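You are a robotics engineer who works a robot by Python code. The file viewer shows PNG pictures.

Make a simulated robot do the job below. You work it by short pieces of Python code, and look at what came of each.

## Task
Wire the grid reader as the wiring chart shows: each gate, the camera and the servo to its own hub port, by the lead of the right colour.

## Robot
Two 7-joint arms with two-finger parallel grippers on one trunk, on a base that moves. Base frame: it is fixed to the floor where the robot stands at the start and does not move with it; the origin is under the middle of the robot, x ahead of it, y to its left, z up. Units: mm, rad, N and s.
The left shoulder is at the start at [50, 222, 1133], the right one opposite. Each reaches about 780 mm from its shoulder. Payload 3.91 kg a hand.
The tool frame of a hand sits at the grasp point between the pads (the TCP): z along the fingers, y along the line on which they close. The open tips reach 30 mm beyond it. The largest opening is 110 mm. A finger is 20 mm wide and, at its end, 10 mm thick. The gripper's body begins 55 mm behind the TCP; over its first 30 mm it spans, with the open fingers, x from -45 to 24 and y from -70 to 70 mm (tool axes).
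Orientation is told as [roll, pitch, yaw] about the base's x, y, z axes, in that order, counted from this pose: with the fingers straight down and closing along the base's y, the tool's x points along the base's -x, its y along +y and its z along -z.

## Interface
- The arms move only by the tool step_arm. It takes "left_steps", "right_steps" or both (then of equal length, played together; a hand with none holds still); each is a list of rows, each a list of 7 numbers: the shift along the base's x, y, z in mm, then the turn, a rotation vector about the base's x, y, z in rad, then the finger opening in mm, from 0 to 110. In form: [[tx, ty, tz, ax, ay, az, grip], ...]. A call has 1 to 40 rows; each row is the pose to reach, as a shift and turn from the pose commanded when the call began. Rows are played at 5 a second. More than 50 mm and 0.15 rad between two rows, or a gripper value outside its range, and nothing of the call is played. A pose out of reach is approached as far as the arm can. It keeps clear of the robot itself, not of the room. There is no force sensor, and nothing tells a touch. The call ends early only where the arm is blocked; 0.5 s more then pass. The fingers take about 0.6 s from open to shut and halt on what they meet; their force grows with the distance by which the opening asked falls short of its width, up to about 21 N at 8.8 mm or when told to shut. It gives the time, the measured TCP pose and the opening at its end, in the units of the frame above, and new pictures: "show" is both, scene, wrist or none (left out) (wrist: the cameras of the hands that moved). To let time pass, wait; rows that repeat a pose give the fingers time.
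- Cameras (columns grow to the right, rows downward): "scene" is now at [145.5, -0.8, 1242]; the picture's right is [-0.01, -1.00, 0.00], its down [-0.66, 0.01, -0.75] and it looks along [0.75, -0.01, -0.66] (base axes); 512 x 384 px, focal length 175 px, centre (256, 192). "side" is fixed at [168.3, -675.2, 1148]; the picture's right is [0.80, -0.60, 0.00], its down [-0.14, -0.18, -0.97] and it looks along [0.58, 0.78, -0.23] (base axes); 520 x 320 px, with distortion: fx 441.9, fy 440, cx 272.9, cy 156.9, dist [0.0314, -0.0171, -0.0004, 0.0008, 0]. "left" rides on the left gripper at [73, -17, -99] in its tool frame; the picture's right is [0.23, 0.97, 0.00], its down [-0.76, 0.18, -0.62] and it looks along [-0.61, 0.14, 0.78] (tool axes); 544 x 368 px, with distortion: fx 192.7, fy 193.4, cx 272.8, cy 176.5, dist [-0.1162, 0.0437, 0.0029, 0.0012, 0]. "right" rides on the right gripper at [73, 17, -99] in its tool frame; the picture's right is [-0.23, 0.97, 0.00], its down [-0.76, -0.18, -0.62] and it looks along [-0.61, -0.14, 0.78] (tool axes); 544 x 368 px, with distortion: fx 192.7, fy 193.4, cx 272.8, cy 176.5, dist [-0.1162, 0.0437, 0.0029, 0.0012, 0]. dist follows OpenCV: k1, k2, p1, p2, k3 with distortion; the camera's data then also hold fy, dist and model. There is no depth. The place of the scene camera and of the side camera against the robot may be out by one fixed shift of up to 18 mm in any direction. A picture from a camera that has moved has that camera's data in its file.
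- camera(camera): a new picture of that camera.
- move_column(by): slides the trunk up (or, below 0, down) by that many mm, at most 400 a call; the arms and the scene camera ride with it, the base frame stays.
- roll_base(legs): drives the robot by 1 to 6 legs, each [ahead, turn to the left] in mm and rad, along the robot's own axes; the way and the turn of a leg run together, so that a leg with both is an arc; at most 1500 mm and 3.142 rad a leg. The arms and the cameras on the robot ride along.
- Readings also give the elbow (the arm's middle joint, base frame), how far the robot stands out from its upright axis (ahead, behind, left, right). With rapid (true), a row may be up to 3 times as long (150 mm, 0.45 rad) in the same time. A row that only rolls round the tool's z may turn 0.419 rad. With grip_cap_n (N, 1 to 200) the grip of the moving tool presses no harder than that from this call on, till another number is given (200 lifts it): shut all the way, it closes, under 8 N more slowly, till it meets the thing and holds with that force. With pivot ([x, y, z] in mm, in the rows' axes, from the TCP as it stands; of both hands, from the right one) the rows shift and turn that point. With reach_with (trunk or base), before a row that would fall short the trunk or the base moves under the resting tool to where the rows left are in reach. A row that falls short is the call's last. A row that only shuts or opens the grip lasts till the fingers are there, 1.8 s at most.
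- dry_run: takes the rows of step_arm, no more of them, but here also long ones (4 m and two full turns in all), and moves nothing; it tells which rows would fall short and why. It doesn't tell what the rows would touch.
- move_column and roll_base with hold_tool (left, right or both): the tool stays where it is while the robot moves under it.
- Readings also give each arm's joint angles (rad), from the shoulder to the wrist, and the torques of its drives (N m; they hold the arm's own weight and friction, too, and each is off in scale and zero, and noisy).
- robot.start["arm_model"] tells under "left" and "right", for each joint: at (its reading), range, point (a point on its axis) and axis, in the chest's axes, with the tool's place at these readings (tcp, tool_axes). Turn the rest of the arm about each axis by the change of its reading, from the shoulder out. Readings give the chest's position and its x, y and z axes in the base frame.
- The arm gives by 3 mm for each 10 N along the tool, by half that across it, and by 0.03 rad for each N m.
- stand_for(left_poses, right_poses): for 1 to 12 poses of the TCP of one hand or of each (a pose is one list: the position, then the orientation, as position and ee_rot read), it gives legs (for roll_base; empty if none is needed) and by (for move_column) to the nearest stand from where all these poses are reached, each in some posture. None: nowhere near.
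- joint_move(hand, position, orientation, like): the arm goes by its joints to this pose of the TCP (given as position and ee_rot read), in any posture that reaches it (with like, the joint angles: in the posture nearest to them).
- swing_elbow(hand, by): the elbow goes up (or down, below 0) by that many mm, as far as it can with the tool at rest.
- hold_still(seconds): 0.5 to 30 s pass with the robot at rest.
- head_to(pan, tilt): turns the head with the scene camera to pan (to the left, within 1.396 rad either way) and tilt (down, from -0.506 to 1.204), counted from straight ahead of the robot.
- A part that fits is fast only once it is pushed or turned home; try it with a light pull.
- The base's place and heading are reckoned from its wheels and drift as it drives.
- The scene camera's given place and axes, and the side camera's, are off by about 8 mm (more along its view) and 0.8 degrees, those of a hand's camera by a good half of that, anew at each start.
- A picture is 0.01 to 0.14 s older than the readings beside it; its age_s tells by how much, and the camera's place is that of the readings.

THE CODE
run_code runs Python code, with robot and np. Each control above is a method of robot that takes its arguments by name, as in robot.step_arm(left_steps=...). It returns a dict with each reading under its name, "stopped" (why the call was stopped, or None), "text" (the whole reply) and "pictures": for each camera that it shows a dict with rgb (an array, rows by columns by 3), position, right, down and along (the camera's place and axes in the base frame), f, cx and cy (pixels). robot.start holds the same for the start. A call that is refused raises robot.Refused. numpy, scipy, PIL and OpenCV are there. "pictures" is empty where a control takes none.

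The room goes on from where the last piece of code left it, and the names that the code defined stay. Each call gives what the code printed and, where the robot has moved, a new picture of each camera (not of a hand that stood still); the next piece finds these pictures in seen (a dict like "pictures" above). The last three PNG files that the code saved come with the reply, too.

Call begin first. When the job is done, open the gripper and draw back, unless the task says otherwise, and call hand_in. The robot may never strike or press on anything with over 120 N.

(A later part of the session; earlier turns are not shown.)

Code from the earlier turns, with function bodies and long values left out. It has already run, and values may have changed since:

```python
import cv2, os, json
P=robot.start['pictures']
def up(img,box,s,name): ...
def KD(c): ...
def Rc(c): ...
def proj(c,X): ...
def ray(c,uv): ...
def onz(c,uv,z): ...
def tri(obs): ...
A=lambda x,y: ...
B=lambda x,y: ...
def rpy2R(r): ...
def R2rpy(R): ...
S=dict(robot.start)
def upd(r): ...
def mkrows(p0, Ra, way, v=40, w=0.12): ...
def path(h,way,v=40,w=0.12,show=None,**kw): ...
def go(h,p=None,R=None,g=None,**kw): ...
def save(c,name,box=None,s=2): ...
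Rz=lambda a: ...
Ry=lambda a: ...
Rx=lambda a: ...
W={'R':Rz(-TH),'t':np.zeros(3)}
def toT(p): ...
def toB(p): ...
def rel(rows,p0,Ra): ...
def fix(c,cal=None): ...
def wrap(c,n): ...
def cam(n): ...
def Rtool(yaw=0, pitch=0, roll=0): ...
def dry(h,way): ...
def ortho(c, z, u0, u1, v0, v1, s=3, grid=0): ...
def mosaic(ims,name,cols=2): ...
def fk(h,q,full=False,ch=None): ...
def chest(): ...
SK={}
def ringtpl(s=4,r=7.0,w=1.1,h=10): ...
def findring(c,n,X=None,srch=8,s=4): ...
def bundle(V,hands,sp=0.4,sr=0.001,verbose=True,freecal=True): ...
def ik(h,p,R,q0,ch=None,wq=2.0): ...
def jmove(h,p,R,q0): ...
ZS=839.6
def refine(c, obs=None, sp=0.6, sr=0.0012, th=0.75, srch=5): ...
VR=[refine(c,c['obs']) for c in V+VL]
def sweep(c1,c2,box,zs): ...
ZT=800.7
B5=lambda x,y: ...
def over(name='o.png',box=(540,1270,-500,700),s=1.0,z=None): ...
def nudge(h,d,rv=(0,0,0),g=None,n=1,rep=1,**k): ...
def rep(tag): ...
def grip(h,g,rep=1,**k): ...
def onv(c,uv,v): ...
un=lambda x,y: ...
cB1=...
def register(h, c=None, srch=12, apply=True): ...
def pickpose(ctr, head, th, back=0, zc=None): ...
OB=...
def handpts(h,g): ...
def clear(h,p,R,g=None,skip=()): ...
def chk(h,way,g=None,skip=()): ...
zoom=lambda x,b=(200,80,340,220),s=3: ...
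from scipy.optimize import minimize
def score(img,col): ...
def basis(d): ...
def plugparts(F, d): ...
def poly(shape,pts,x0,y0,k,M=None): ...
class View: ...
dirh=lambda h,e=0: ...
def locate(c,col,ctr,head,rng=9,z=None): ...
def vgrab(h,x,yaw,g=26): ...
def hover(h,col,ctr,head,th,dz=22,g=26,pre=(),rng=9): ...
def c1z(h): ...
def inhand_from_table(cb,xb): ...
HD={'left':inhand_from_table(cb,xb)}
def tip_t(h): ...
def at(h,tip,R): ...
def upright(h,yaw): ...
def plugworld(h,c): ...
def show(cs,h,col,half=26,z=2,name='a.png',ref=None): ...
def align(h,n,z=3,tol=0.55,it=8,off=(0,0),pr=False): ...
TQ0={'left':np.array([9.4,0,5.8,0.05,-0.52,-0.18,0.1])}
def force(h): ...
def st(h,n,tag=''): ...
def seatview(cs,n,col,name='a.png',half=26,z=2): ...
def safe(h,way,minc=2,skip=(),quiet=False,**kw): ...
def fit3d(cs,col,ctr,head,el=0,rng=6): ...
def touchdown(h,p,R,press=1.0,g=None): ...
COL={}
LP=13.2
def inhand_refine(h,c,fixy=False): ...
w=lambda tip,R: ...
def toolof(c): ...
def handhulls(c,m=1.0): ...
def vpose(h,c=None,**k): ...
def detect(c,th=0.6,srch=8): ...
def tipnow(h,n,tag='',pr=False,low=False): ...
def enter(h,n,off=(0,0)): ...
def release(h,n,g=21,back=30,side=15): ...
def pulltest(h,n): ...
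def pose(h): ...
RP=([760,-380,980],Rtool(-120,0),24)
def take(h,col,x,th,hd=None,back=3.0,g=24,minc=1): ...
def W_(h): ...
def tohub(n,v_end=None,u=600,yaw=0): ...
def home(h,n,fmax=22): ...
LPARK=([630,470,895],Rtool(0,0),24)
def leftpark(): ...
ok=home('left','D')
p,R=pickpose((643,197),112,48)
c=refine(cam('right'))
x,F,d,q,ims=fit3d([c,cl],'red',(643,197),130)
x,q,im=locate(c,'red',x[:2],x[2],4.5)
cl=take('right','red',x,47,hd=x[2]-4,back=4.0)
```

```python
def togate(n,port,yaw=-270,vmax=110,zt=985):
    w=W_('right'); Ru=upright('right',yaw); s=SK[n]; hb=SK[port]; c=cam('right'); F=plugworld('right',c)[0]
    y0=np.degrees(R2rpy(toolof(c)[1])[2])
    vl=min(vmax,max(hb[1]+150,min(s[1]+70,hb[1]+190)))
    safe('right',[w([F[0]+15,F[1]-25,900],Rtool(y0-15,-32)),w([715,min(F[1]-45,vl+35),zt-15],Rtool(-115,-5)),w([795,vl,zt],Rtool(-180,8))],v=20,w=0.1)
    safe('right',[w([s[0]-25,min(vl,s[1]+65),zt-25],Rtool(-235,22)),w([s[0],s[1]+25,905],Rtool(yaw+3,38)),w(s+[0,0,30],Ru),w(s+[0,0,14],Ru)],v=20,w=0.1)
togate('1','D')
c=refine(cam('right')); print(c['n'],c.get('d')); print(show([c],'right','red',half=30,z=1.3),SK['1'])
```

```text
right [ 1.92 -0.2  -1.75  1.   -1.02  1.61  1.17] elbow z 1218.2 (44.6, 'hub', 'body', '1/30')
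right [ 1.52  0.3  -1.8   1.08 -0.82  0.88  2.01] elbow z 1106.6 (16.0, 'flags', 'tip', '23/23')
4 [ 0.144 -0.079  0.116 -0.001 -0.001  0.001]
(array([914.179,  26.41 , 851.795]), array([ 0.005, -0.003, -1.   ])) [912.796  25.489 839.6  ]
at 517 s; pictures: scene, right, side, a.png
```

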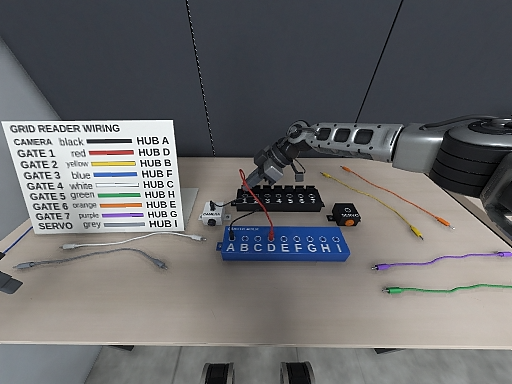

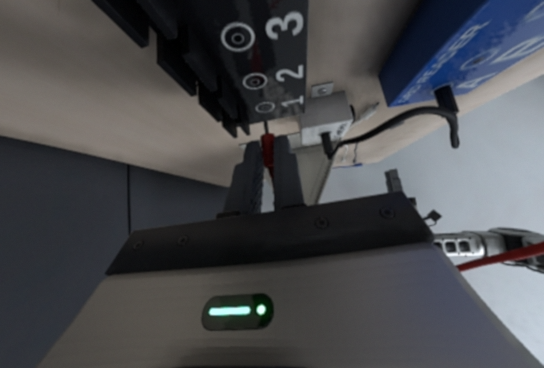

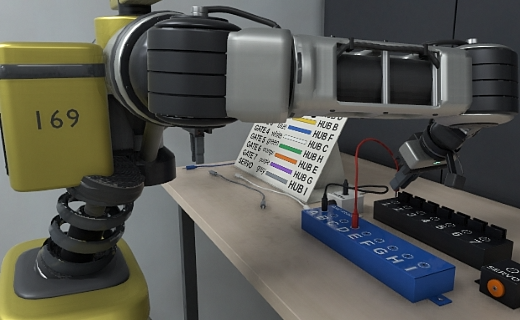

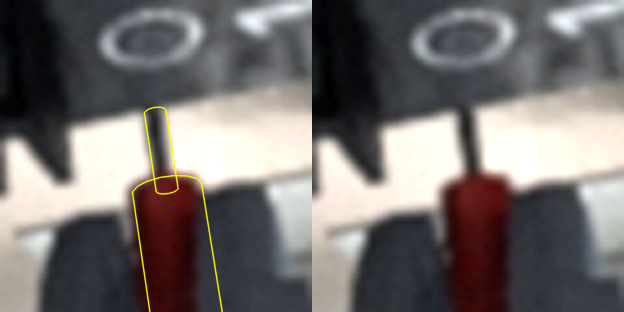

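```python
mosaic([ortho(c,ZS,890,970,-90,40,3,10),ortho(VR[1],ZS,890,970,-90,40,3,10)],'a.png',2)
ok=enter('right','1'); print(ok)
if ok: ok=home('right','1'); print(ok)
```

```text
aligned [0.5 0.8 3.7] n 3
touch [-0.5 -1.4 -0.7] [ 0.1 -0.1  1.1]
search 0.9 0 [-0.5 -1.4 -0.8] [-0.2 -0.2  1.5]
search -0.9 0 [-0.5 -1.3 -0.9] [-0.2 -0.5  0.9]
search 0 0.8 [-0.5 -1.2 -1. ] [-1.2 -1.4  0.8]
search 0 -0.8 [-0.5 -1.3 -0.8] [ 1.6  0.5 -0.6]
search 1.8 0 [-0.3 -0.5 -1.4] [1.1 1.1 0.1]
search 1.2 0.8 [-0.3 -0.5 -1.4] [0.9 2.3 0.1]
search 1.2 -0.8 [-0.6 -1.4 -0.9] [1.7 1.7 0.6]
search -1.2 -0.8 [-0.3 -0.5 -1.4] [ 2.2 -2.3  1.4]
search -1.2 0.8 [-0.4 -0.5 -0.8] [-0.8 -2.2  0.4]
search -1.8 0 [-0.1  0.6 -1.3] [-0.4 -1.6  0.3]
search 0 0 [-0.4 -1.5 -0.3] [0.3 1.8 0.1]
False
at 528 s; pictures: scene, right, side, a.png, b.png
```

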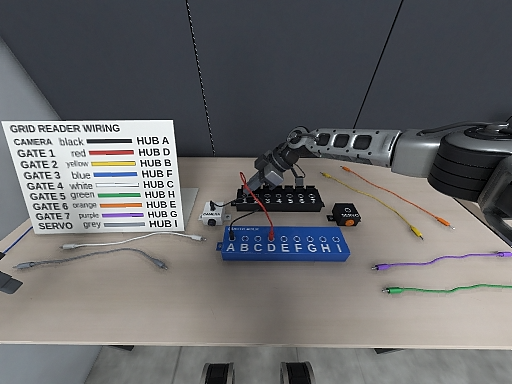

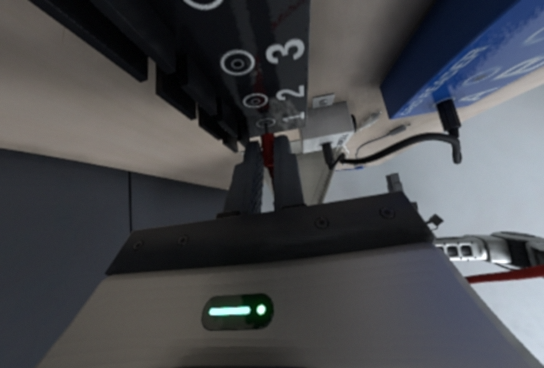

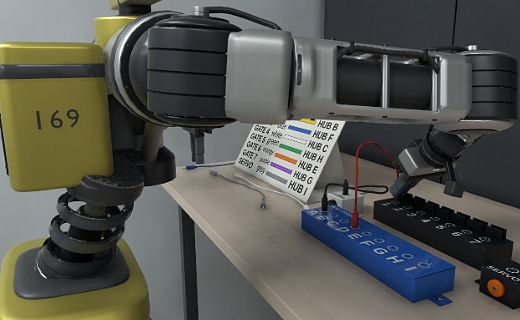

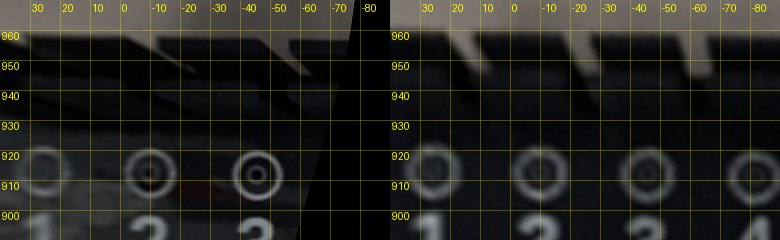

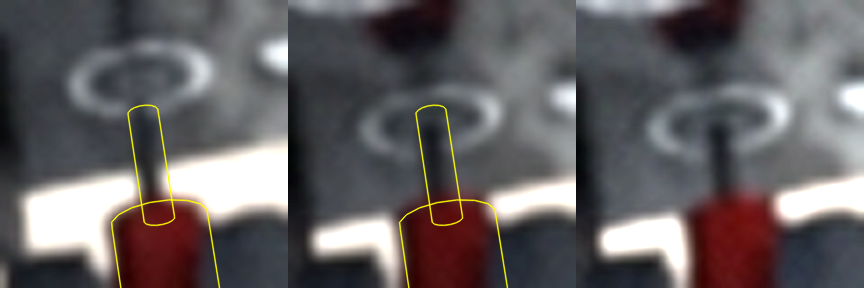

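```python
def probe(h,n,fb=5.5):
    log=[]
    for k in range(7):
        e,c=tipnow(h,n,low=True); f=force(h); log.append((e.round(1).tolist(),round(float(f[2]),1)))
        if e[2]<-3 or f[2]>fb: break
        nudge(h,[0,0,-1.5])
    print('probe',log); return e[2]<-3,e,c
def enter(h,n,off=(0,0),skip=False):
    off=np.array([off[0],off[1],0.]); c0=None
    if not skip:
        tq=[]
        for zt in(8,8,4,4,4):
            e,c=tipnow(h,n); tq.append(S[h+'_joint torques']); r=e-off-[0,0,zt]
            if zt==4 and np.hypot(*r[:2])<0.45 and abs(r[2])<1.2: break
            d=plugworld(h,c)[1]; rv=np.cross(d,[0,0,-1.]); r=r*[.8,.8,1]
            if np.linalg.norm(rv)>0.012: nudge(h,-r,rv,n=2,pivot=[float(a) for a in W['R'].T@(toolof(c)[1]@tip_t(h))])
            else: nudge(h,-r,n=2)
        else: e,c=tipnow(h,n); r=e-off
        TQ0[h]=np.mean(tq[1:],0); print('aligned',e.round(1),'n',c['n']); c0=c
        nudge(h,[-r[0]*.6,-r[1]*.6,-e[2]-2.3],n=3)
    ok,e,c=probe(h,n)
    R=toolof(c)[1]; a=-R[:,2]*[1,1,0]; a/=np.linalg.norm(a); b=np.cross([0,0,1],a); prev=np.zeros(3)
    if not ok:
        prev=(e-off)*[.7,.7,0]
        for s,t in[(0,0),(1,0),(-1,0),(0,.9),(0,-.9),(2,0),(1.3,.9),(1.3,-.9),(-1.3,-.9),(-1.3,.9),(-2,0),(0,0)]:
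            q=s*a+t*b; nudge(h,q-prev,n=2); prev=q; e2,c=tipnow(h,n,low=True); f=force(h); print('search',s,t,e2.round(1),f.round(1))
            if e2[2]<e[2]-1.1 or f[2]<2.5:
                ok,e2,c=probe(h,n)
                if ok: break
    ims=[]
    for cc in(c0 or c,c):
        F,d=plugworld(h,cc); v=View(cc,F+8*d,COL[h],half=20,k=4); ims+=[v.draw(F,d,1.5)]
    ims.append(np.clip(cv2.resize(v.rgb,None,fx=1.5,fy=1.5)*min(2.5,130/v.rgb.mean()),0,255).astype(np.uint8)); mosaic(ims,'b.png',3)
    return ok
ok=enter('right','1',skip=True); print(ok)
if ok: ok=home('right','1'); print(ok)
def rightout():
    p,R=pose('right'); safe('right',[(p+[0,-25,55],R,24),([840,min(p[1]-110,-150),1010],Rtool(-215,10),24)],v=25); safe('right',[RP],v=35)
if ok: release('right','1'); rightout()
```

```text
probe [([-0.4, -1.5, -0.3], 0.1), ([-0.2, -0.9, -1.9], 2.0), ([-0.3, -1.4, -2.3], 3.4), ([-0.1, -0.9, -3.3], 4.7)]
True
push [(-5.8, 5), (-6.3, 8), (-7.1, 10), (-8.4, 13), (-11.8, 12), (-12.3, 14), (-12.2, 19), (-12.3, 22)] xy [-0.2 -1.1] [-3.8 -3.3 22.3]
pull [(-12.8, 14), (-13.3, 5), (-13.0, 0), (-12.8, -1), (-13.0, -3)]
reseat [ -0.3  -0.2 -12.9] [-0.4  0.8  8.1]
True
right [ 1.91  0.55 -1.85  1.44 -1.1   1.53  1.45] elbow z 1210.8 (19.0, 'flags', 'tip', '1/17')
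right [ 1.91  1.3  -1.82  1.87 -1.47  1.62 -0.48] elbow z 1152.6 (119.0, 'servo', 'tip', '12/17')
at 547 s; pictures: scene, right, side, b.png, c.png
```

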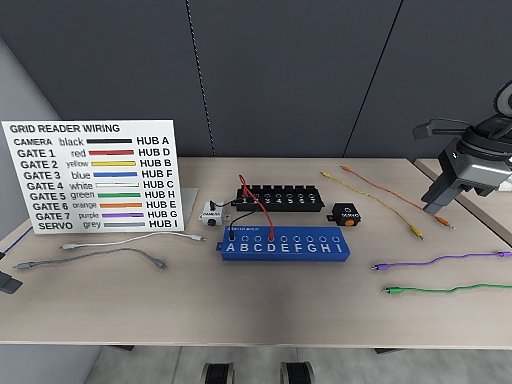

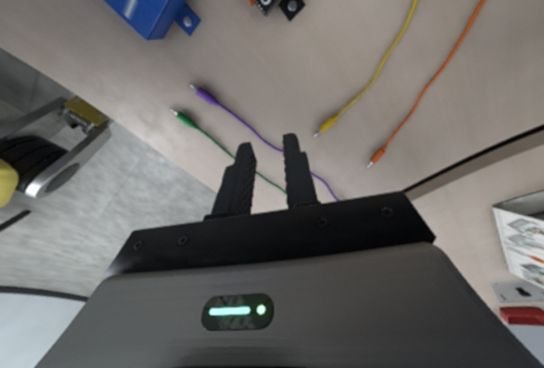

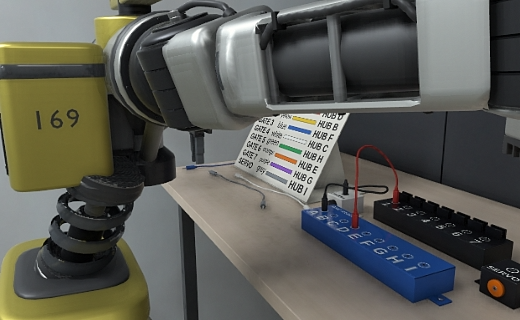

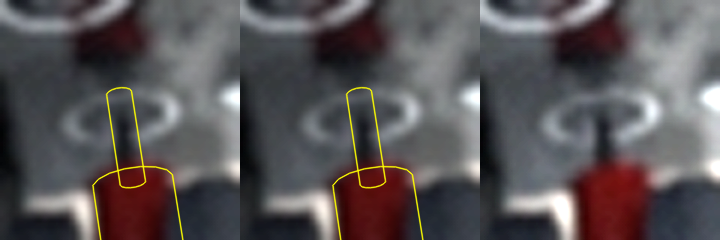

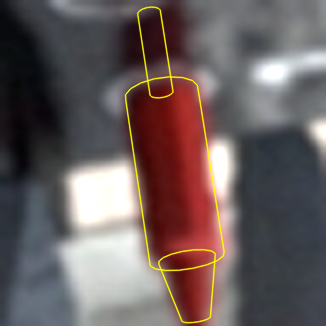

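```python
def vhover(h,col,ctr,head,yaw,pre=(),g=28,rng=9):
    R=Rtool(yaw,0); safe(h,list(pre)+[([ctr[0],ctr[1],900],R,g),([ctr[0],ctr[1],868],R,g)],v=30)
    c=refine(cam(h)); x,q,im=locate(c,col,ctr,head,rng); print('plug',x,q); mosaic([cv2.resize(im,(260,260))],'a.png',1)
    if q<0.6: raise RuntimeError('plug not found')
    return x
x=vhover('right','yellow',(795,-468),180,0,pre=[([790,-430,950],Rtool(-60,0),28)])
ok=vgrab('right',x,x[2]-180)
way=[([800,-465,900],Rtool(0,0)),([830,-430,1040],Rtool(-60,-20)),([810,-380,1185],Rtool(-90,-55)),([630,-340,1185],Rtool(-90,-55)),([610,-260,1150],Rtool(-90,-55)),([605,-100,980],Rtool(-90,-30)),([600,40,860],Rtool(-90,0)),([600,75,833],Rtool(-90,0))]
print(dry('right',way)['text'][:300],chk('right',way))
```

```text
right [ 1.63  1.26 -1.88  1.5  -1.53  1.32 -2.91] elbow z 1128.9 (67.3, 'table', 'finger', '25/25')
plug [ 792.4   -469.091  184.371] 0.96
gap 11.3
right hand would fall short: row 6, 7, 8 (row 6: joint 4 at its end (1 is at the shoulder); short by 103.0 mm and 0.209 rad; another posture of the arm reaches the last pose; with reach_with the robot looks for a place from which the rows are in reach) [(32.3, 'table', 'finger', '78/78'), (60.9, 'hub', 'body', '78/78'), (78.2, 'plugA', 'body', '78/78')]
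at 554 s; pictures: scene, right, side, a.png
```

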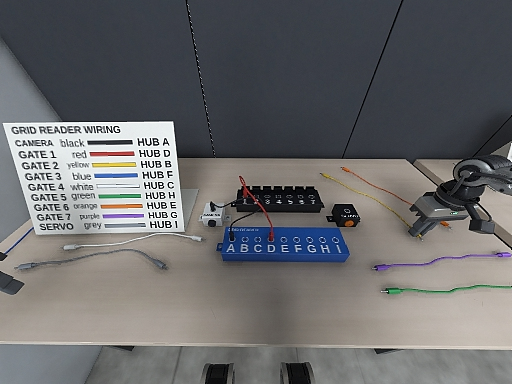

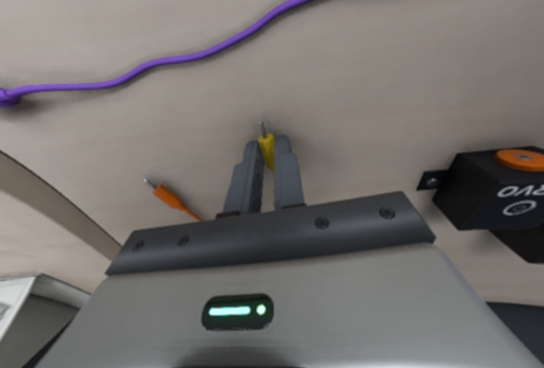

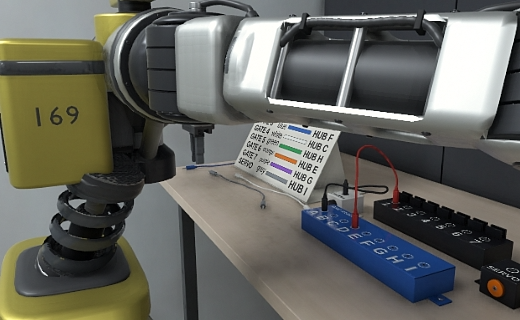

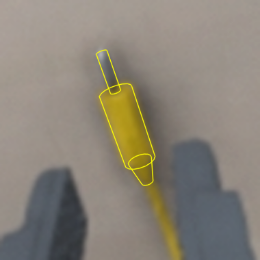

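```python
safe('right',[([800,-465,900],Rtool(0,0)),([830,-430,1040],Rtool(-60,-20)),([830,-390,1190],Rtool(-90,-55))],v=22)
upd(robot.hold_still(seconds=1.5)); 
upd(robot.roll_base(legs=[[-205,0]])); print(pose('right')[0],chest()[0])
upd(robot.hold_still(seconds=2)); ch_=cam('side')
safe('right',[([612,-270,1185],Rtool(-90,-55)),([612,-235,1150],Rtool(-90,-55)),([608,-80,980],Rtool(-90,-30)),([605,60,865],Rtool(-90,-5)),([605,110,845],Rtool(-90,0)),([605,120,833],Rtool(-90,0))],v=20)
grip('right',26); safe('right',[([605,115,900],Rtool(-90,0)),([560,-380,980],Rtool(-120,0),24)],v=35)
upd(robot.roll_base(legs=[[205,0]])); print(chest()[0])
def rereg():
    safe('right',[([830,-200,1000],Rtool(-170,-25))],v=35,quiet=True); register('right'); safe('right',[RP],v=35)
rereg(); over('a.png',(540,820,-400,350),1.1)
```

```text
right [ 1.98  1.02 -1.61  0.86 -0.58  1.92 -1.35] elbow z 1199.5 (45.7, 'table', 'finger', '1/27')
[ 625.137 -390.783 1190.   ] [ 154.321  -14.367 1127.6  ]
right [ 1.58 -0.33 -2.05  0.89 -1.24  1.21 -0.41] elbow z 1119.2 (32.3, 'table', 'finger', '48/48')
right [ 2.14  1.26 -2.11  1.85 -1.41  1.53 -0.5 ] elbow z 1177.1 (47.0, 'table', 'finger', '1/39')
[ 359.945  -12.238 1129.4  ]
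register ['2', '3', '4', '5', '6', '7', 'servo'] shift [-0.1 -0.9  0. ] ang -0.0023 res 0.2
right [ 2.11  1.28 -2.08  1.87 -1.43  1.54 -0.49] elbow z 1174.6 (120.1, 'servo', 'tip', '7/13')
at 586 s; pictures: scene, right, side, a.png
```

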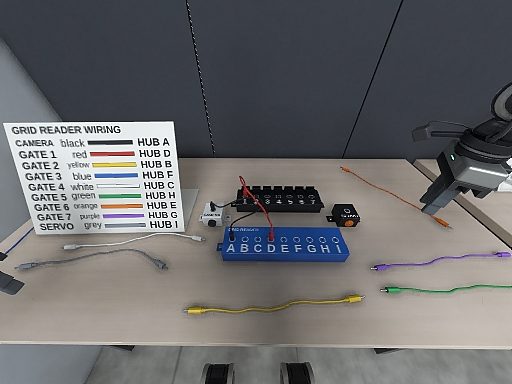

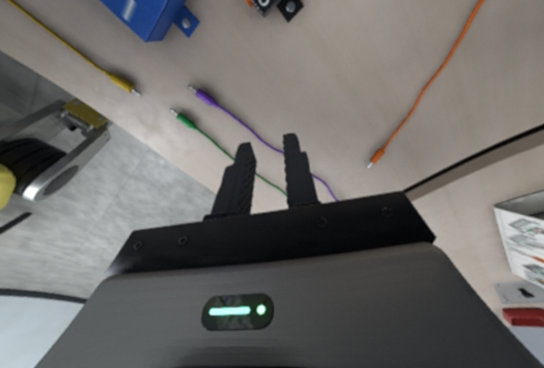

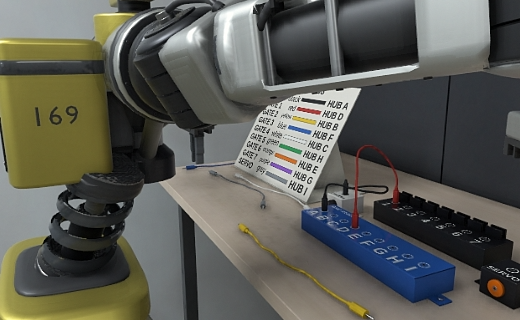

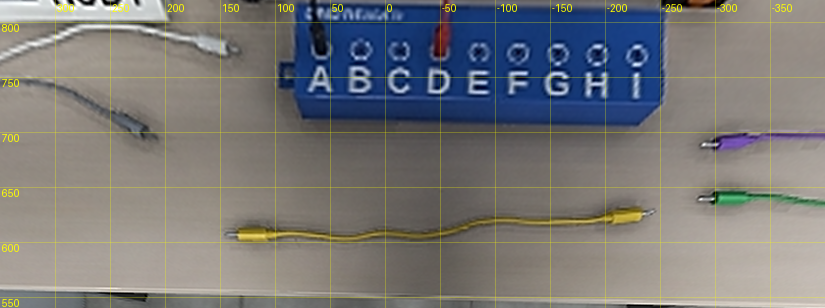

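```python
def shiftlead(col,ctr,head,to,th=45):
    # left hand, fingers pointing against the pin: drag the left plug to 'to'
    p,R=pickpose(ctr,head-180,th)
    safe('left',[([620,min(400,ctr[1]+200),900],Rtool(50,-20),28),(p+[0,0,45],R,28),(p+[0,0,20],R,28)],v=30)
    c=refine(cam('left')); x,q,im=locate(c,col,ctr,head); print('plug',x,q)
    if q<0.6: mosaic([im],'a.png',1); raise RuntimeError('not found')
    p,R=pickpose(x[:2],x[2]-180,th,zc=ZT+0.3); go('left',p+[0,0,8],R,v=10); go('left',p,R,v=4); grip('left',0); print('gap',S['left_finger_gap'])
    if S['left_finger_gap']<8: raise RuntimeError('missed')
    p2,R2=pickpose(to,-90,th,zc=ZT+1.5)
    safe('left',[(p+[0,5,12],R),(p2+[0,-10,10],R2),(p2,R2)],v=22); grip('left',26); nudge('left',[0,0,45],n=3)
shiftlead('yellow',(607,120),90,(598,272))
x=hover('left','yellow',(618,-68),-85,55,rng=18)
if x is not None: cl=take('left','yellow',x,55)
```

```text
left [ 1.31  1.37 -1.98  2.39  1.66 -0.53  2.26] elbow z 1104.5 (42.2, 'table', 'finger', '25/25')
plug [607.457 118.776  90.22 ] 0.94
gap 10.9
left [ 1.27  1.76 -1.92  2.12  2.22 -0.88  1.41] elbow z 1126.2 (22.7, 'table', 'finger', '12/12')
[(18.2, 'table', 'finger', '27/27'), (26.1, 'hub', 'body', '27/27'), (68.1, 'plugA', 'body', '22/27')] every row is in reach
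[0.384, 0.644, -1.082, 2.306, 0.867, -0.895, 2.894]
plug [613.767 -64.334 -86.433] 0.93 rings 4
left [ 0.32  0.64 -1.03  2.28  0.92 -0.91  2.79] elbow z 893.1 (28.9, 'hub', 'body', '2/2')
again [613.796 -64.158 -86.928] 0.92 3
C1 z 799.9 [613.688 -64.091 -86.498] 0.91
gap 11.4
raw in hand [ 4.728 -0.245 39.604] [ 0.573 -0.003  0.819]
in hand refine [-1.017  0.178] 0.97
front face ahead of finger corner 5.3
at 604 s; pictures: scene, left, side, a.png
```

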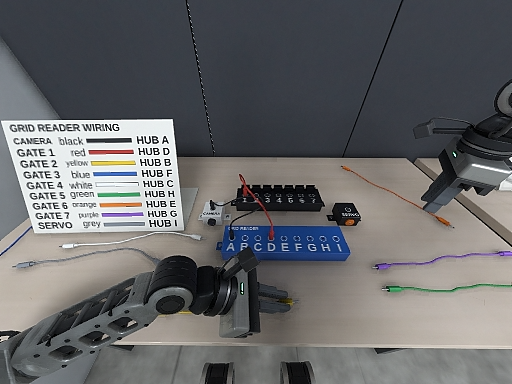

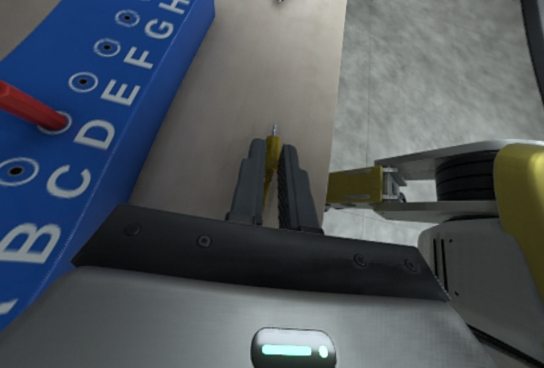

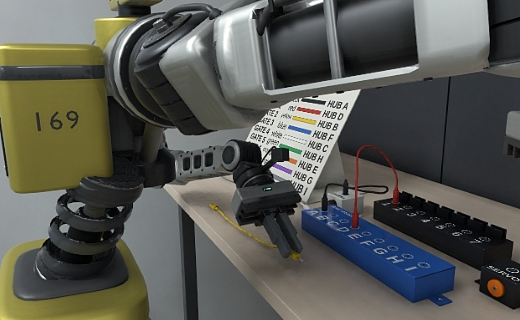

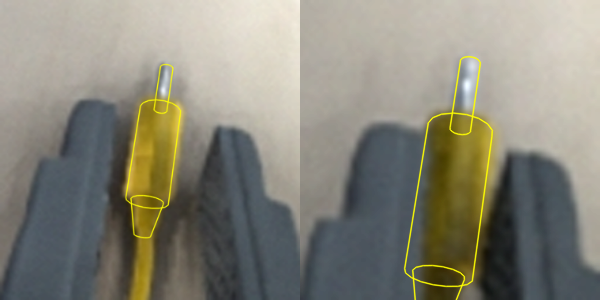

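```python
def dohub(n,v_end=None,**k):
    tohub(n,v_end,**k)
    ok=enter('left',n)
    if ok: ok=home('left',n)
    print('ok',ok)
    if ok: release('left',n); leftpark(); over('a.png',(540,900,-330,380),1.0)
dohub('B')
```

```text
left [ 1.75  0.29 -1.98  2.23  0.91 -1.44  2.07] elbow z 1167.6 (17.2, 'plugA', 'tip', '29/29')
aligned [ 0.1 -0.1  3.7] n 5
probe [([-0.4, -0.0, -0.8], 2.2), ([-0.3, 0.0, -1.8], 2.3), ([-0.7, 0.1, -2.2], 4.1), ([-0.5, 0.1, -4.9], 2.7)]
push [(-6.2, 6), (-7.3, 10), (-8.5, 12), (-12.4, 9), (-12.4, 13), (-12.4, 21), (-13.0, 22)] xy [ 0.5 -0.6] [-1.9 -0.1 22.2]
pull [(-13.1, 12), (-12.9, 1), (-12.9, -1), (-13.0, -2), (-13.0, -6)]
reseat [  0.2  -0.5 -13. ] [-0.6 -1.6  8.8]
ok True
left [ 1.84  1.87 -1.92  2.03  1.46 -1.53  0.17] elbow z 1100.9 (27.5, 'plugB', 'tip', '1/36')
at 631 s; pictures: scene, left, side, b.png, c.png, a.png
```

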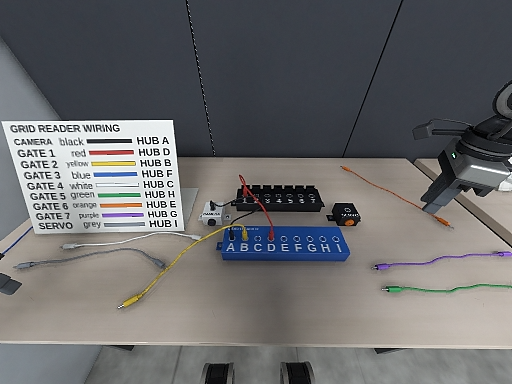

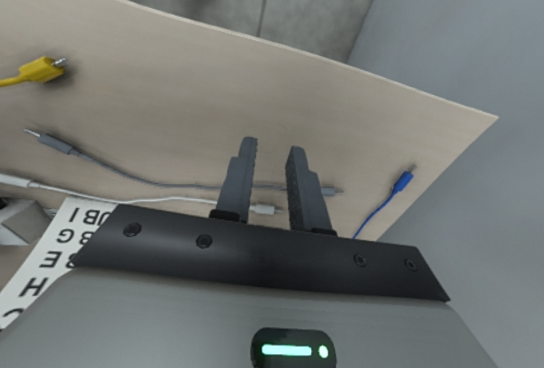

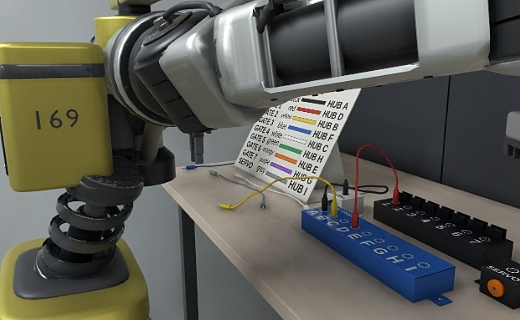

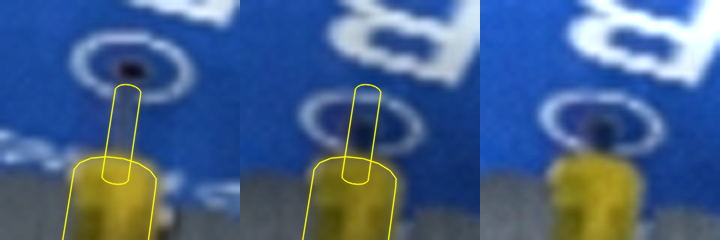

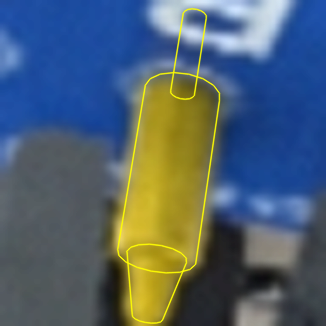

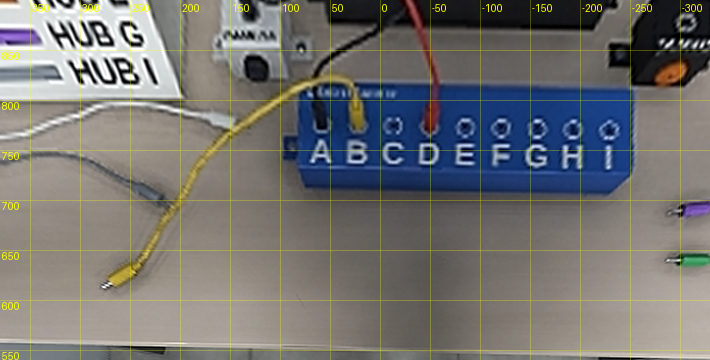

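```python
def tailpick(col,ctr,head,hd=None,ths=(50,47,44),need=7):
    hd0=head-8 if hd is None else hd
    p,R=pickpose(ctr,hd0,48)
    safe('right',[([650,min(-170,ctr[1]-220),990],Rtool(-95,-20),40),([625,ctr[1]-110,945],Rtool(-82,-45),40),(p+[0,0,35],R,40)],v=30)
    c=refine(cam('right')); x,q,im=locate(c,col,ctr,head); print('plug',x,q)
    if q<0.6: mosaic([im],'a.png',1); raise RuntimeError('not found')
    hd=x[2]-4 if hd is None else hd
    for th in ths:
        p,R=pickpose(x[:2],hd,th,back=4); k=clear('right',p,R,24)
        if k[0][0]>=need: break
    print('lean',th,k)
    return take('right',col,x,th,hd=hd,back=3.5+(50-th)*0.25)
cl=tailpick('yellow',(623,258),118)
```

```text
right [ 1.39 -0.17 -1.86  1.49 -1.39  0.5  -0.45] elbow z 1069.7 (56.1, 'table', 'finger', '47/47')
plug [625.864 258.82  123.69 ] 0.94
lean 50 [(20.3, 'table', 'finger'), (41.4, 'plugA', 'wrist2'), (45.8, 'hub', 'wrist2')]
right [ 1.22 -0.16 -1.75  1.32 -1.22  0.7  -0.92] elbow z 1023.4 (32.1, 'table', 'finger', '3/3')
again [626.371 257.678 124.052] 0.92 0
C1 z 798.9 [626.532 257.932 123.231] 0.9
gap 11.4
raw in hand [ 5.328 -0.735 37.322] [ 0.642 -0.061  0.765]
in hand refine [-0.931  0.201] 0.99
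front face ahead of finger corner 3.2
at 640 s; pictures: scene, right, side, a.png
```

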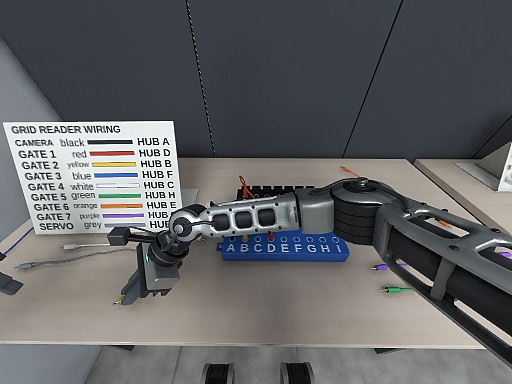

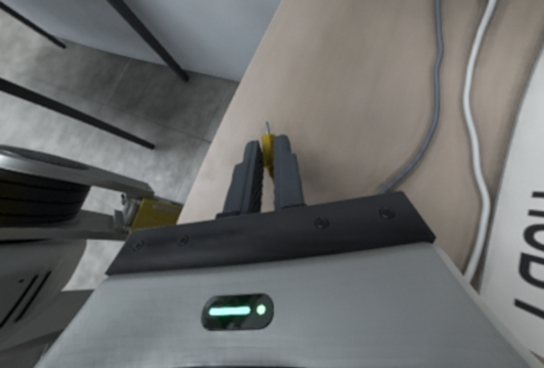

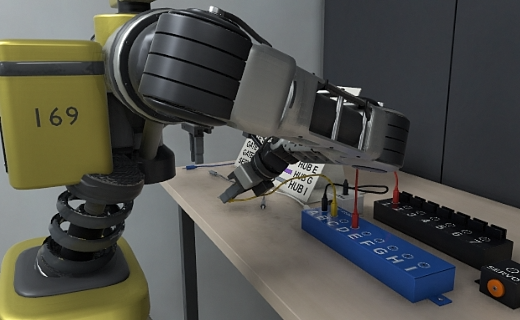

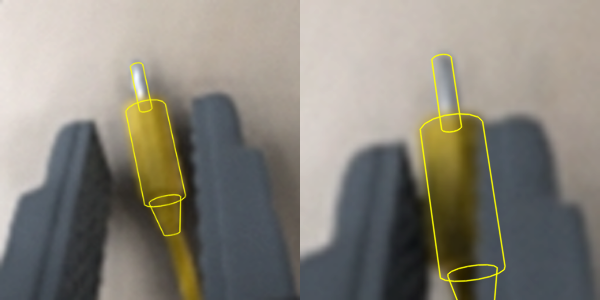

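```python
def togate(n,port,yaw=-270,zt=1005):
    w=W_('right'); Ru=upright('right',yaw); s=SK[n]; hb=SK[port]; c=cam('right'); F=plugworld('right',c)[0]
    y0=np.degrees(R2rpy(toolof(c)[1])[2]); vm=(hb[1]+s[1])/2
    safe('right',[w([F[0]+15,F[1]-30,900],Rtool(y0-15,-34)),w([700,min(F[1]-70,hb[1]+130),zt-20],Rtool(-115,-15)),w([785,min(vm+60,70),zt],Rtool(-180,-3))],v=20,w=0.1)
    safe('right',[w([s[0]-50,s[1]+8,zt],Rtool(-235,15)),w([s[0]-3,s[1]-3,zt-40],Rtool(yaw,34)),w(s+[0,0,60],Ru),w(s+[0,0,14],Ru)],v=20,w=0.1)
togate('2','B')
c=refine(cam('right')); print(c['n']); print(show([c],'right','yellow',half=30,z=1.1),SK['2'])
```

```text
right [ 2.22 -0.07 -1.99  1.41 -0.88  1.3   1.25] elbow z 1303.3 (50.1, 'table', 'finger', '1/28')
right [ 1.69  0.32 -2.13  1.14 -0.48  0.81  1.85] elbow z 1150.8 (16.1, 'flags', 'tip', '27/27')
4
(array([911.722,  -9.9  , 851.111]), array([ 0.   ,  0.003, -1.   ])) [912.153 -10.201 839.6  ]
at 651 s; pictures: scene, right, side, a.png
```

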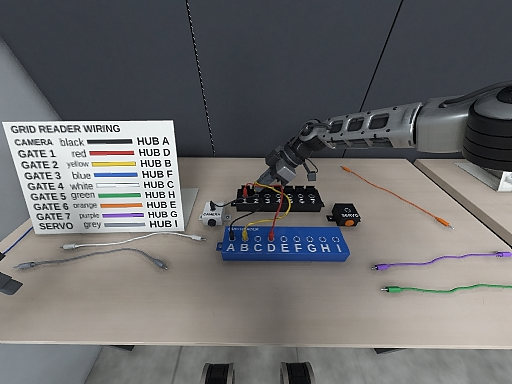

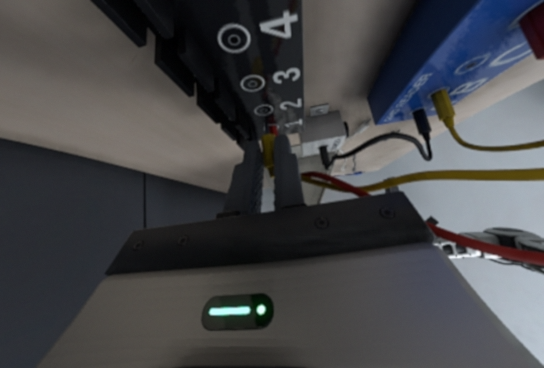

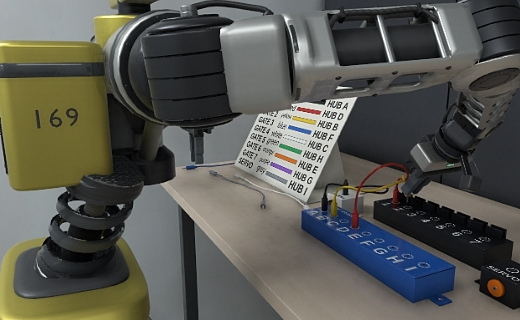

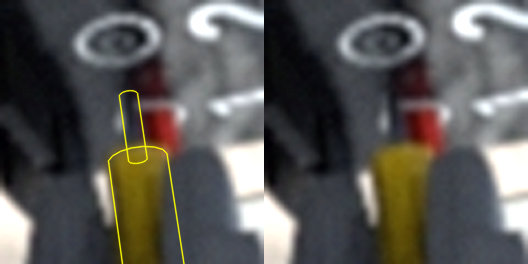

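```python
def dogate(n):
    ok=enter('right',n)
    if ok: ok=home('right',n)
    print('ok',ok)
    if ok: release('right',n); rightout()
dogate('2')
```

```text
aligned [-0.4  0.6  3.8] n 4
probe [([-0.1, -0.3, 0.8], 4.4), ([0.0, -0.5, 0.6], 5.9)]
search 0 0 [ 0.1 -0.6  0.3] [-0.7 -0.7  5.8]
search 1 0 [-0.1 -1.5 -2. ] [0.1 0.3 1.5]
probe [([-0.1, -1.5, -2.0], 1.5), ([-0.0, -1.3, -3.9], 3.2)]
push [(-5.7, 3), (-6.4, 6), (-7.2, 10), (-8.2, 12), (-11.7, 11), (-12.1, 14), (-12.1, 17), (-12.2, 22), (-12.1, 25)] xy [ 0. -1.] [-4.7 -3.8 25. ]
pull [(-12.1, 17), (-11.9, 9), (-12.1, 2), (-12.4, 0), (-11.9, -3)]
reseat [  0.1  -0.8 -12.2] [-1.1 -1.2  7.4]
ok True
right [ 2.1   0.54 -2.16  1.47 -0.91  1.39  1.32] elbow z 1252.4 (17.5, 'flags', 'tip', '1/16')
right [ 2.17  1.26 -2.14  1.86 -1.41  1.53 -0.5 ] elbow z 1179.9 (120.4, 'servo', 'tip', '12/17')
at 676 s; pictures: scene, right, side, b.png, c.png
```

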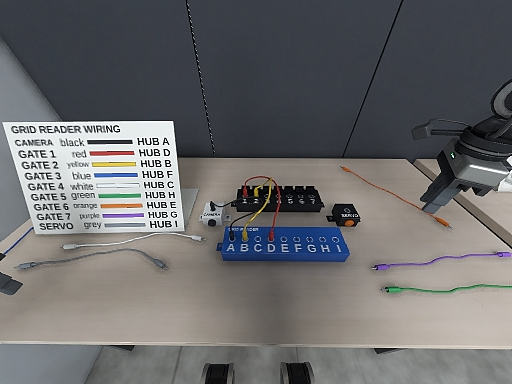

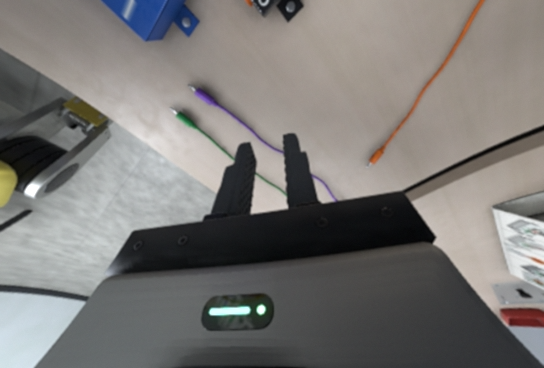

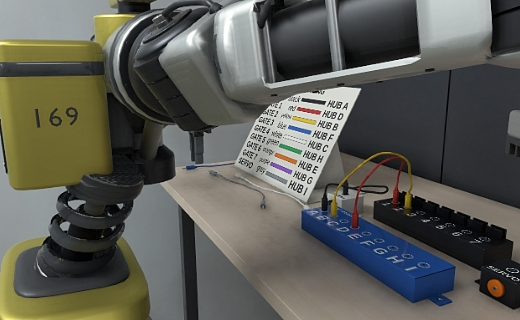

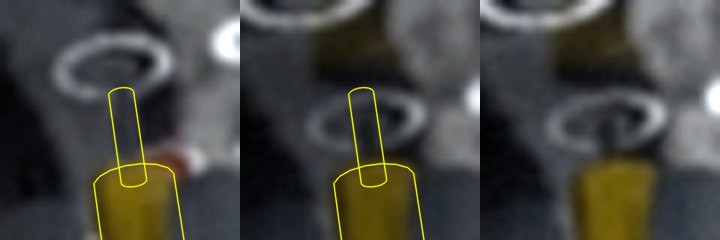

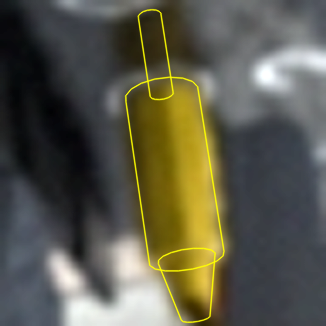

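```python
NB={'left':0.9,'right':-0.4}; YB={'left':0.5,'right':0.1}
def inhand_refine(h,c):
    F0,d=HD[h]; n=np.array([d[2],0,-d[0]]); p,R=toolof(c); col=COL[h]
    F0=F0+NB[h]*n+0.6*d; F0[1]=YB[h]
    v=View(c,p+R@F0,col,half=22,k=4)
    yy,xx=np.mgrid[:v.sh[0],:v.sh[1]]; ctr=((proj(c,p+R@(F0-1*d))[0]-[v.x0,v.y0])+.5)*4
    pin=poly(v.sh,proj(c,plugparts(p+R@F0,R@d)[2]),v.x0,v.y0,4); pin=cv2.dilate(pin,np.ones((9,9),np.uint8))>0
    Wm=(np.hypot(xx-ctr[0],yy-ctr[1])<52)&v.ok&~pin
    f=lambda x:-v.ncc(p+R@(F0+x[0]*d+[0,x[1],0]),R@d,Wm=Wm)+0.002*x[1]**2+0.0005*x[0]**2
    o=minimize(f,[0,0],method='Nelder-Mead',options=dict(initial_simplex=[[0,0],[1.5,0],[0,.7]],xatol=.03,fatol=1e-4)); print('in hand refine',o.x,round(-o.fun,2))
    a=np.clip(o.x,[-3,-.6],[3,.6]) if -o.fun>.7 else np.zeros(2)
    HD[h]=(F0+a[0]*d+[0,a[1]*0.3,0],d)
cs=cam('scene')
for uv in((129,0),(140,40),(153,88)):
    c0=wrap(P['scene'],'scene'); d=ray(c0,uv)[0]; print((c0['position']+d*(1228-c0['position'][0])/d[0]).round())
for uv in((0,65),(60,98)):
    c0=fix(cB1); d=ray(c0,uv)[0]; print((c0['position']+d*(1228-c0['position'][0])/d[0]).round())
# floor line of the left wall in the first head picture
c0=wrap(P['scene'],'scene'); print(onz(c0,[(90,383),(130,312),(167,252)],0).round())
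```

```text
[1228.  759. 1343.]
[1228.  770. 1205.]
[1228.  789.  990.]
[1228.  771.  887.]
[1228.  757.  797.]
[[ 40. 801.   0.]
 [328. 802.   0.]
 [720. 780.   0.]]
at 676 s; pictures: none, as the robot has not moved
```

```python
OB['lwall']=(-2000,2000,760,900,0,3000)
upd(robot.move_column(by=90)); print(chest()[0])
x=vhover('left','blue',(663,652),180,0,pre=[([650,560,930],Rtool(0,0),28)])
ok=vgrab('left',x,x[2]-180)
way=[([655,652,900],Rtool(0,0)),([640,650,1050],Rtool(0,10)),([640,645,1165],Rtool(0,20)),([625,560,1165],Rtool(30,10)),([610,500,1120],Rtool(60,0)),([605,380,990],Rtool(85,0)),([600,230,870],Rtool(90,-0)),([600,150,833],Rtool(90,0))]
print(dry('left',way)['text'][:300],chk('left',way))
```

```text
[ 359.957  -12.057 1216.   ]
left [ 1.52  1.46 -2.18  1.01  1.95 -1.02 -0.55] elbow z 1202.7 (38.0, 'lwall', 'body', '15/18')
plug [665.777 651.386 180.34 ] 0.96
gap 11.3
every row is in reach [(32.3, 'table', 'finger', '67/67'), (38.0, 'lwall', 'body', '5/67'), (77.6, 'hub', 'body', '67/67')]
at 683 s; pictures: scene, right, left, side, a.png
```

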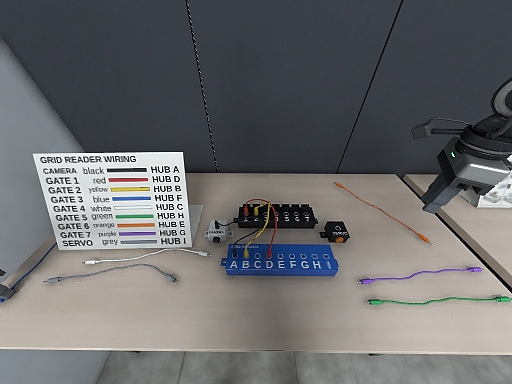

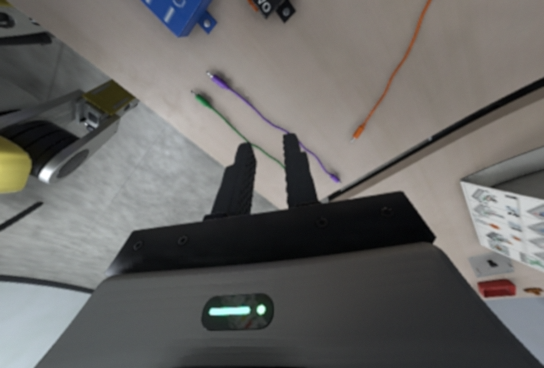

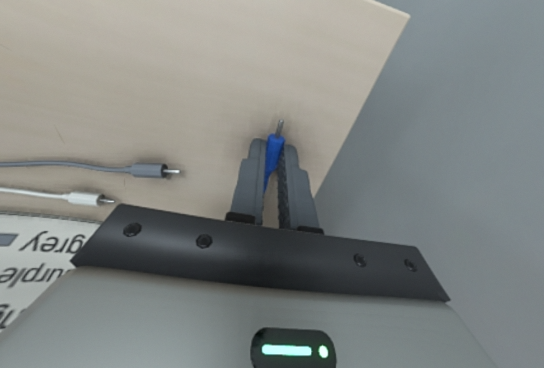

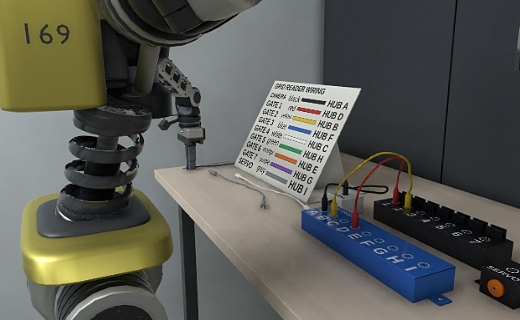

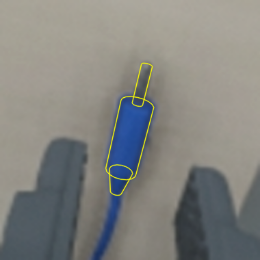

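```python
safe('left',way[:3],v=20); upd(robot.hold_still(seconds=1)); c1=cam('side')
safe('left',way[3:],v=20); print(S['left_finger_gap'])
grip('left',26); nudge('left',[0,0,60],n=3)
safe('left',[([630,330,930],Rtool(70,-15),26)])
mosaic([zoom(c1,(140,0,340,240),1.5)],'b.png',1); over('a.png',(540,820,0,600),1.1)
```

```text
left [ 1.82  1.79 -1.29  1.34  1.55 -1.76 -0.45] elbow z 1208.4 (38.0, 'lwall', 'body', '5/24')
left [ 0.76  0.89 -1.56  2.29  0.77 -1.45  3.02] elbow z 1069.8 (32.3, 'table', 'finger', '43/43')
11.3
left [ 0.74  1.64 -1.16  2.17  1.64 -1.14  1.7 ] elbow z 1223.8 (92.7, 'table', 'finger', '1/13')
at 698 s; pictures: scene, left, side, b.png, a.png
```

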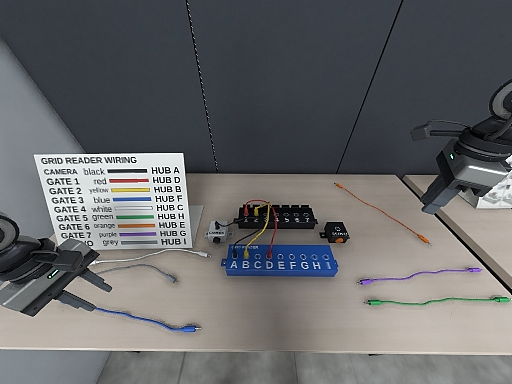

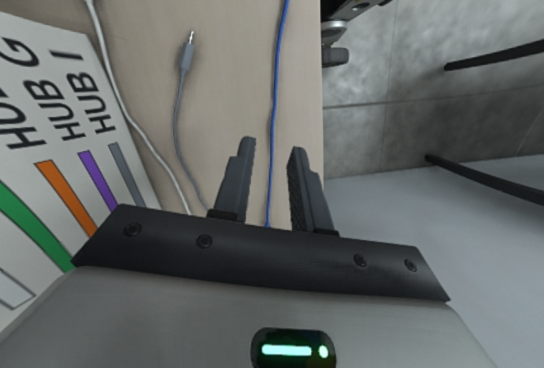

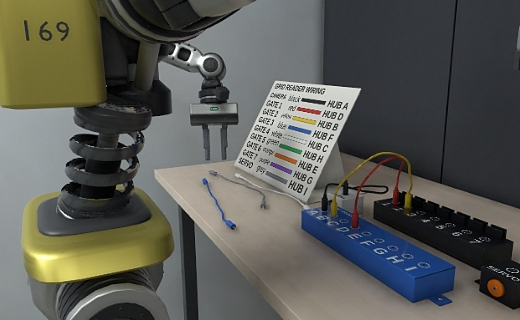

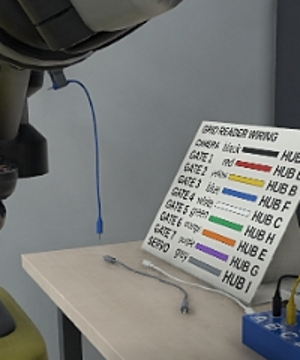

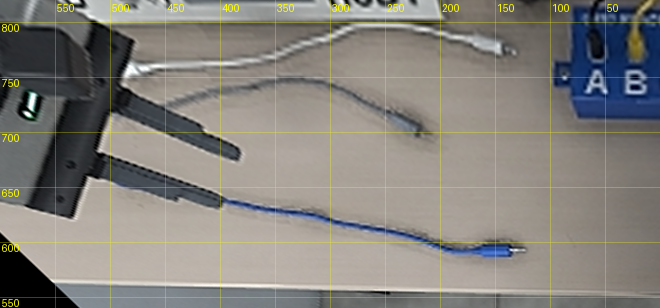

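```python
nudge('left',[0,0,50],n=2)
upd(robot.move_column(by=float(1135-chest()[0][2]))); print(chest()[0],pose('left')[0],pose('right')[0],S['left_joint angles'])
x=hover('left','blue',(593,150),-90,55)
if x is not None: cl=take('left','blue',x,55)
```

```text
[ 359.167  -12.184 1135.8  ] [630.579 330.467 898.5  ] [ 761.349 -380.195  987.2  ] [0.895, 1.691, -1.155, 2.225, 1.74, -1.272, 1.712]
[(18.2, 'table', 'finger', '16/16'), (110.4, 'hub', 'tip', '14/16'), (122.1, 'chart1', 'body', '1/16')] every row is in reach
[0.654, 1.529, -1.426, 2.276, 2.239, -0.56, 1.511]
plug [592.147 149.027 -89.257] 0.96 rings 0
left [ 0.64  1.52 -1.44  2.26  2.24 -0.53  1.5 ] elbow z 1108.6 (30.0, 'table', 'finger', '2/2')
again [592.286 149.141 -89.173] 0.95 0
C1 z 799.8 [592.454 149.103 -89.426] 0.94
gap 11.4
raw in hand [ 4.418 -0.042 39.159] [0.572 0.006 0.82 ]
in hand refine [-0.906 -0.214] 0.99
front face ahead of finger corner 4.0
at 709 s; pictures: scene, right, left, side, a.png
```

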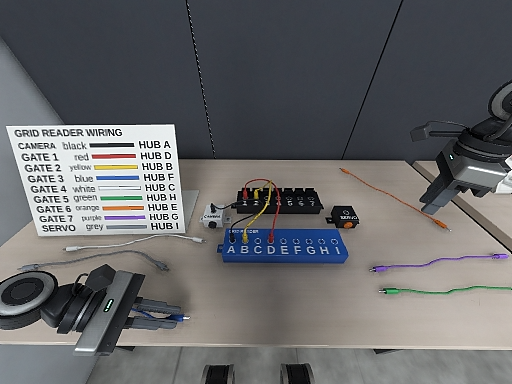

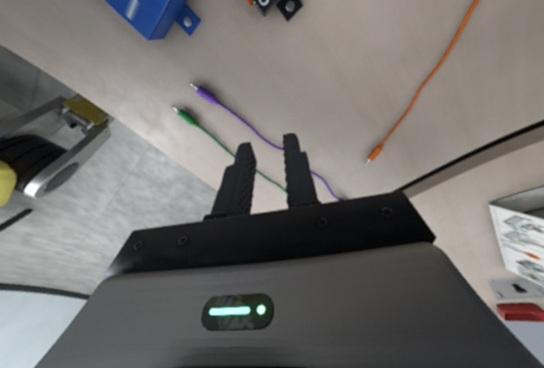

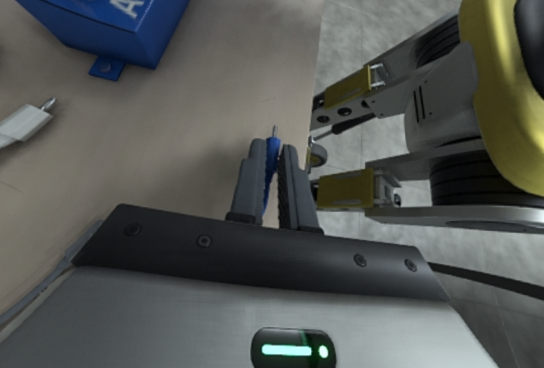

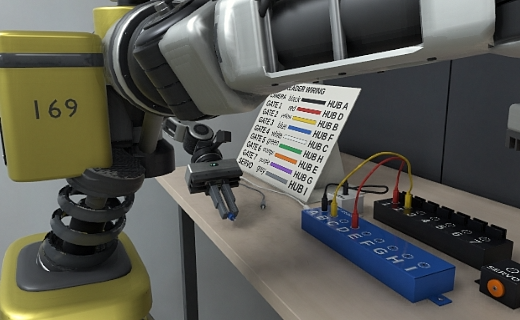

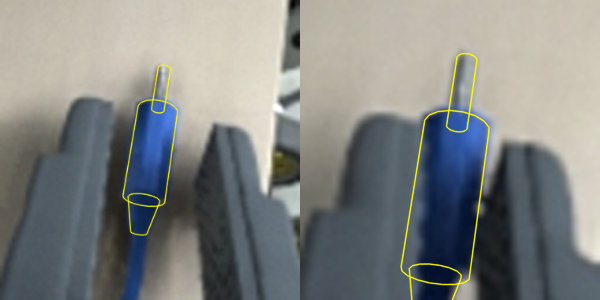

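```python
dohub('F',-232)
```

```text
left [ 0.27  0.02 -1.06  1.96  0.62 -1.25  2.74] elbow z 851.1 (33.6, 'hub', 'body', '14/24')
left [ 1.6  -0.14 -1.87  1.79  0.97 -1.52  2.04] elbow z 1144.9 (31.2, 'hub', 'tip', '28/28')
aligned [-0.2  0.   3.5] n 6
probe [([0.0, 0.1, -1.4], 1.9), ([0.0, 0.1, -2.5], 3.2), ([0.1, 0.1, -3.1], 3.9)]
push [(-5.9, 5), (-7.3, 8), (-8.0, 11), (-10.4, 9), (-12.5, 12), (-12.6, 16), (-12.5, 23)] xy [-0.1 -0. ] [-2.5  2.5 22.6]
pull [(-12.6, 10), (-12.6, 1), (-12.6, -1), (-12.5, -3)]
reseat [  0.1  -0.  -12.5] [-1.3 -1.   8.4]
ok True
left [ 1.52  1.85 -1.7   2.03  1.5  -1.4   0.18] elbow z 1137.0 (25.7, 'plugF', 'tip', '1/45')
at 742 s; pictures: scene, left, side, b.png, c.png, a.png
```

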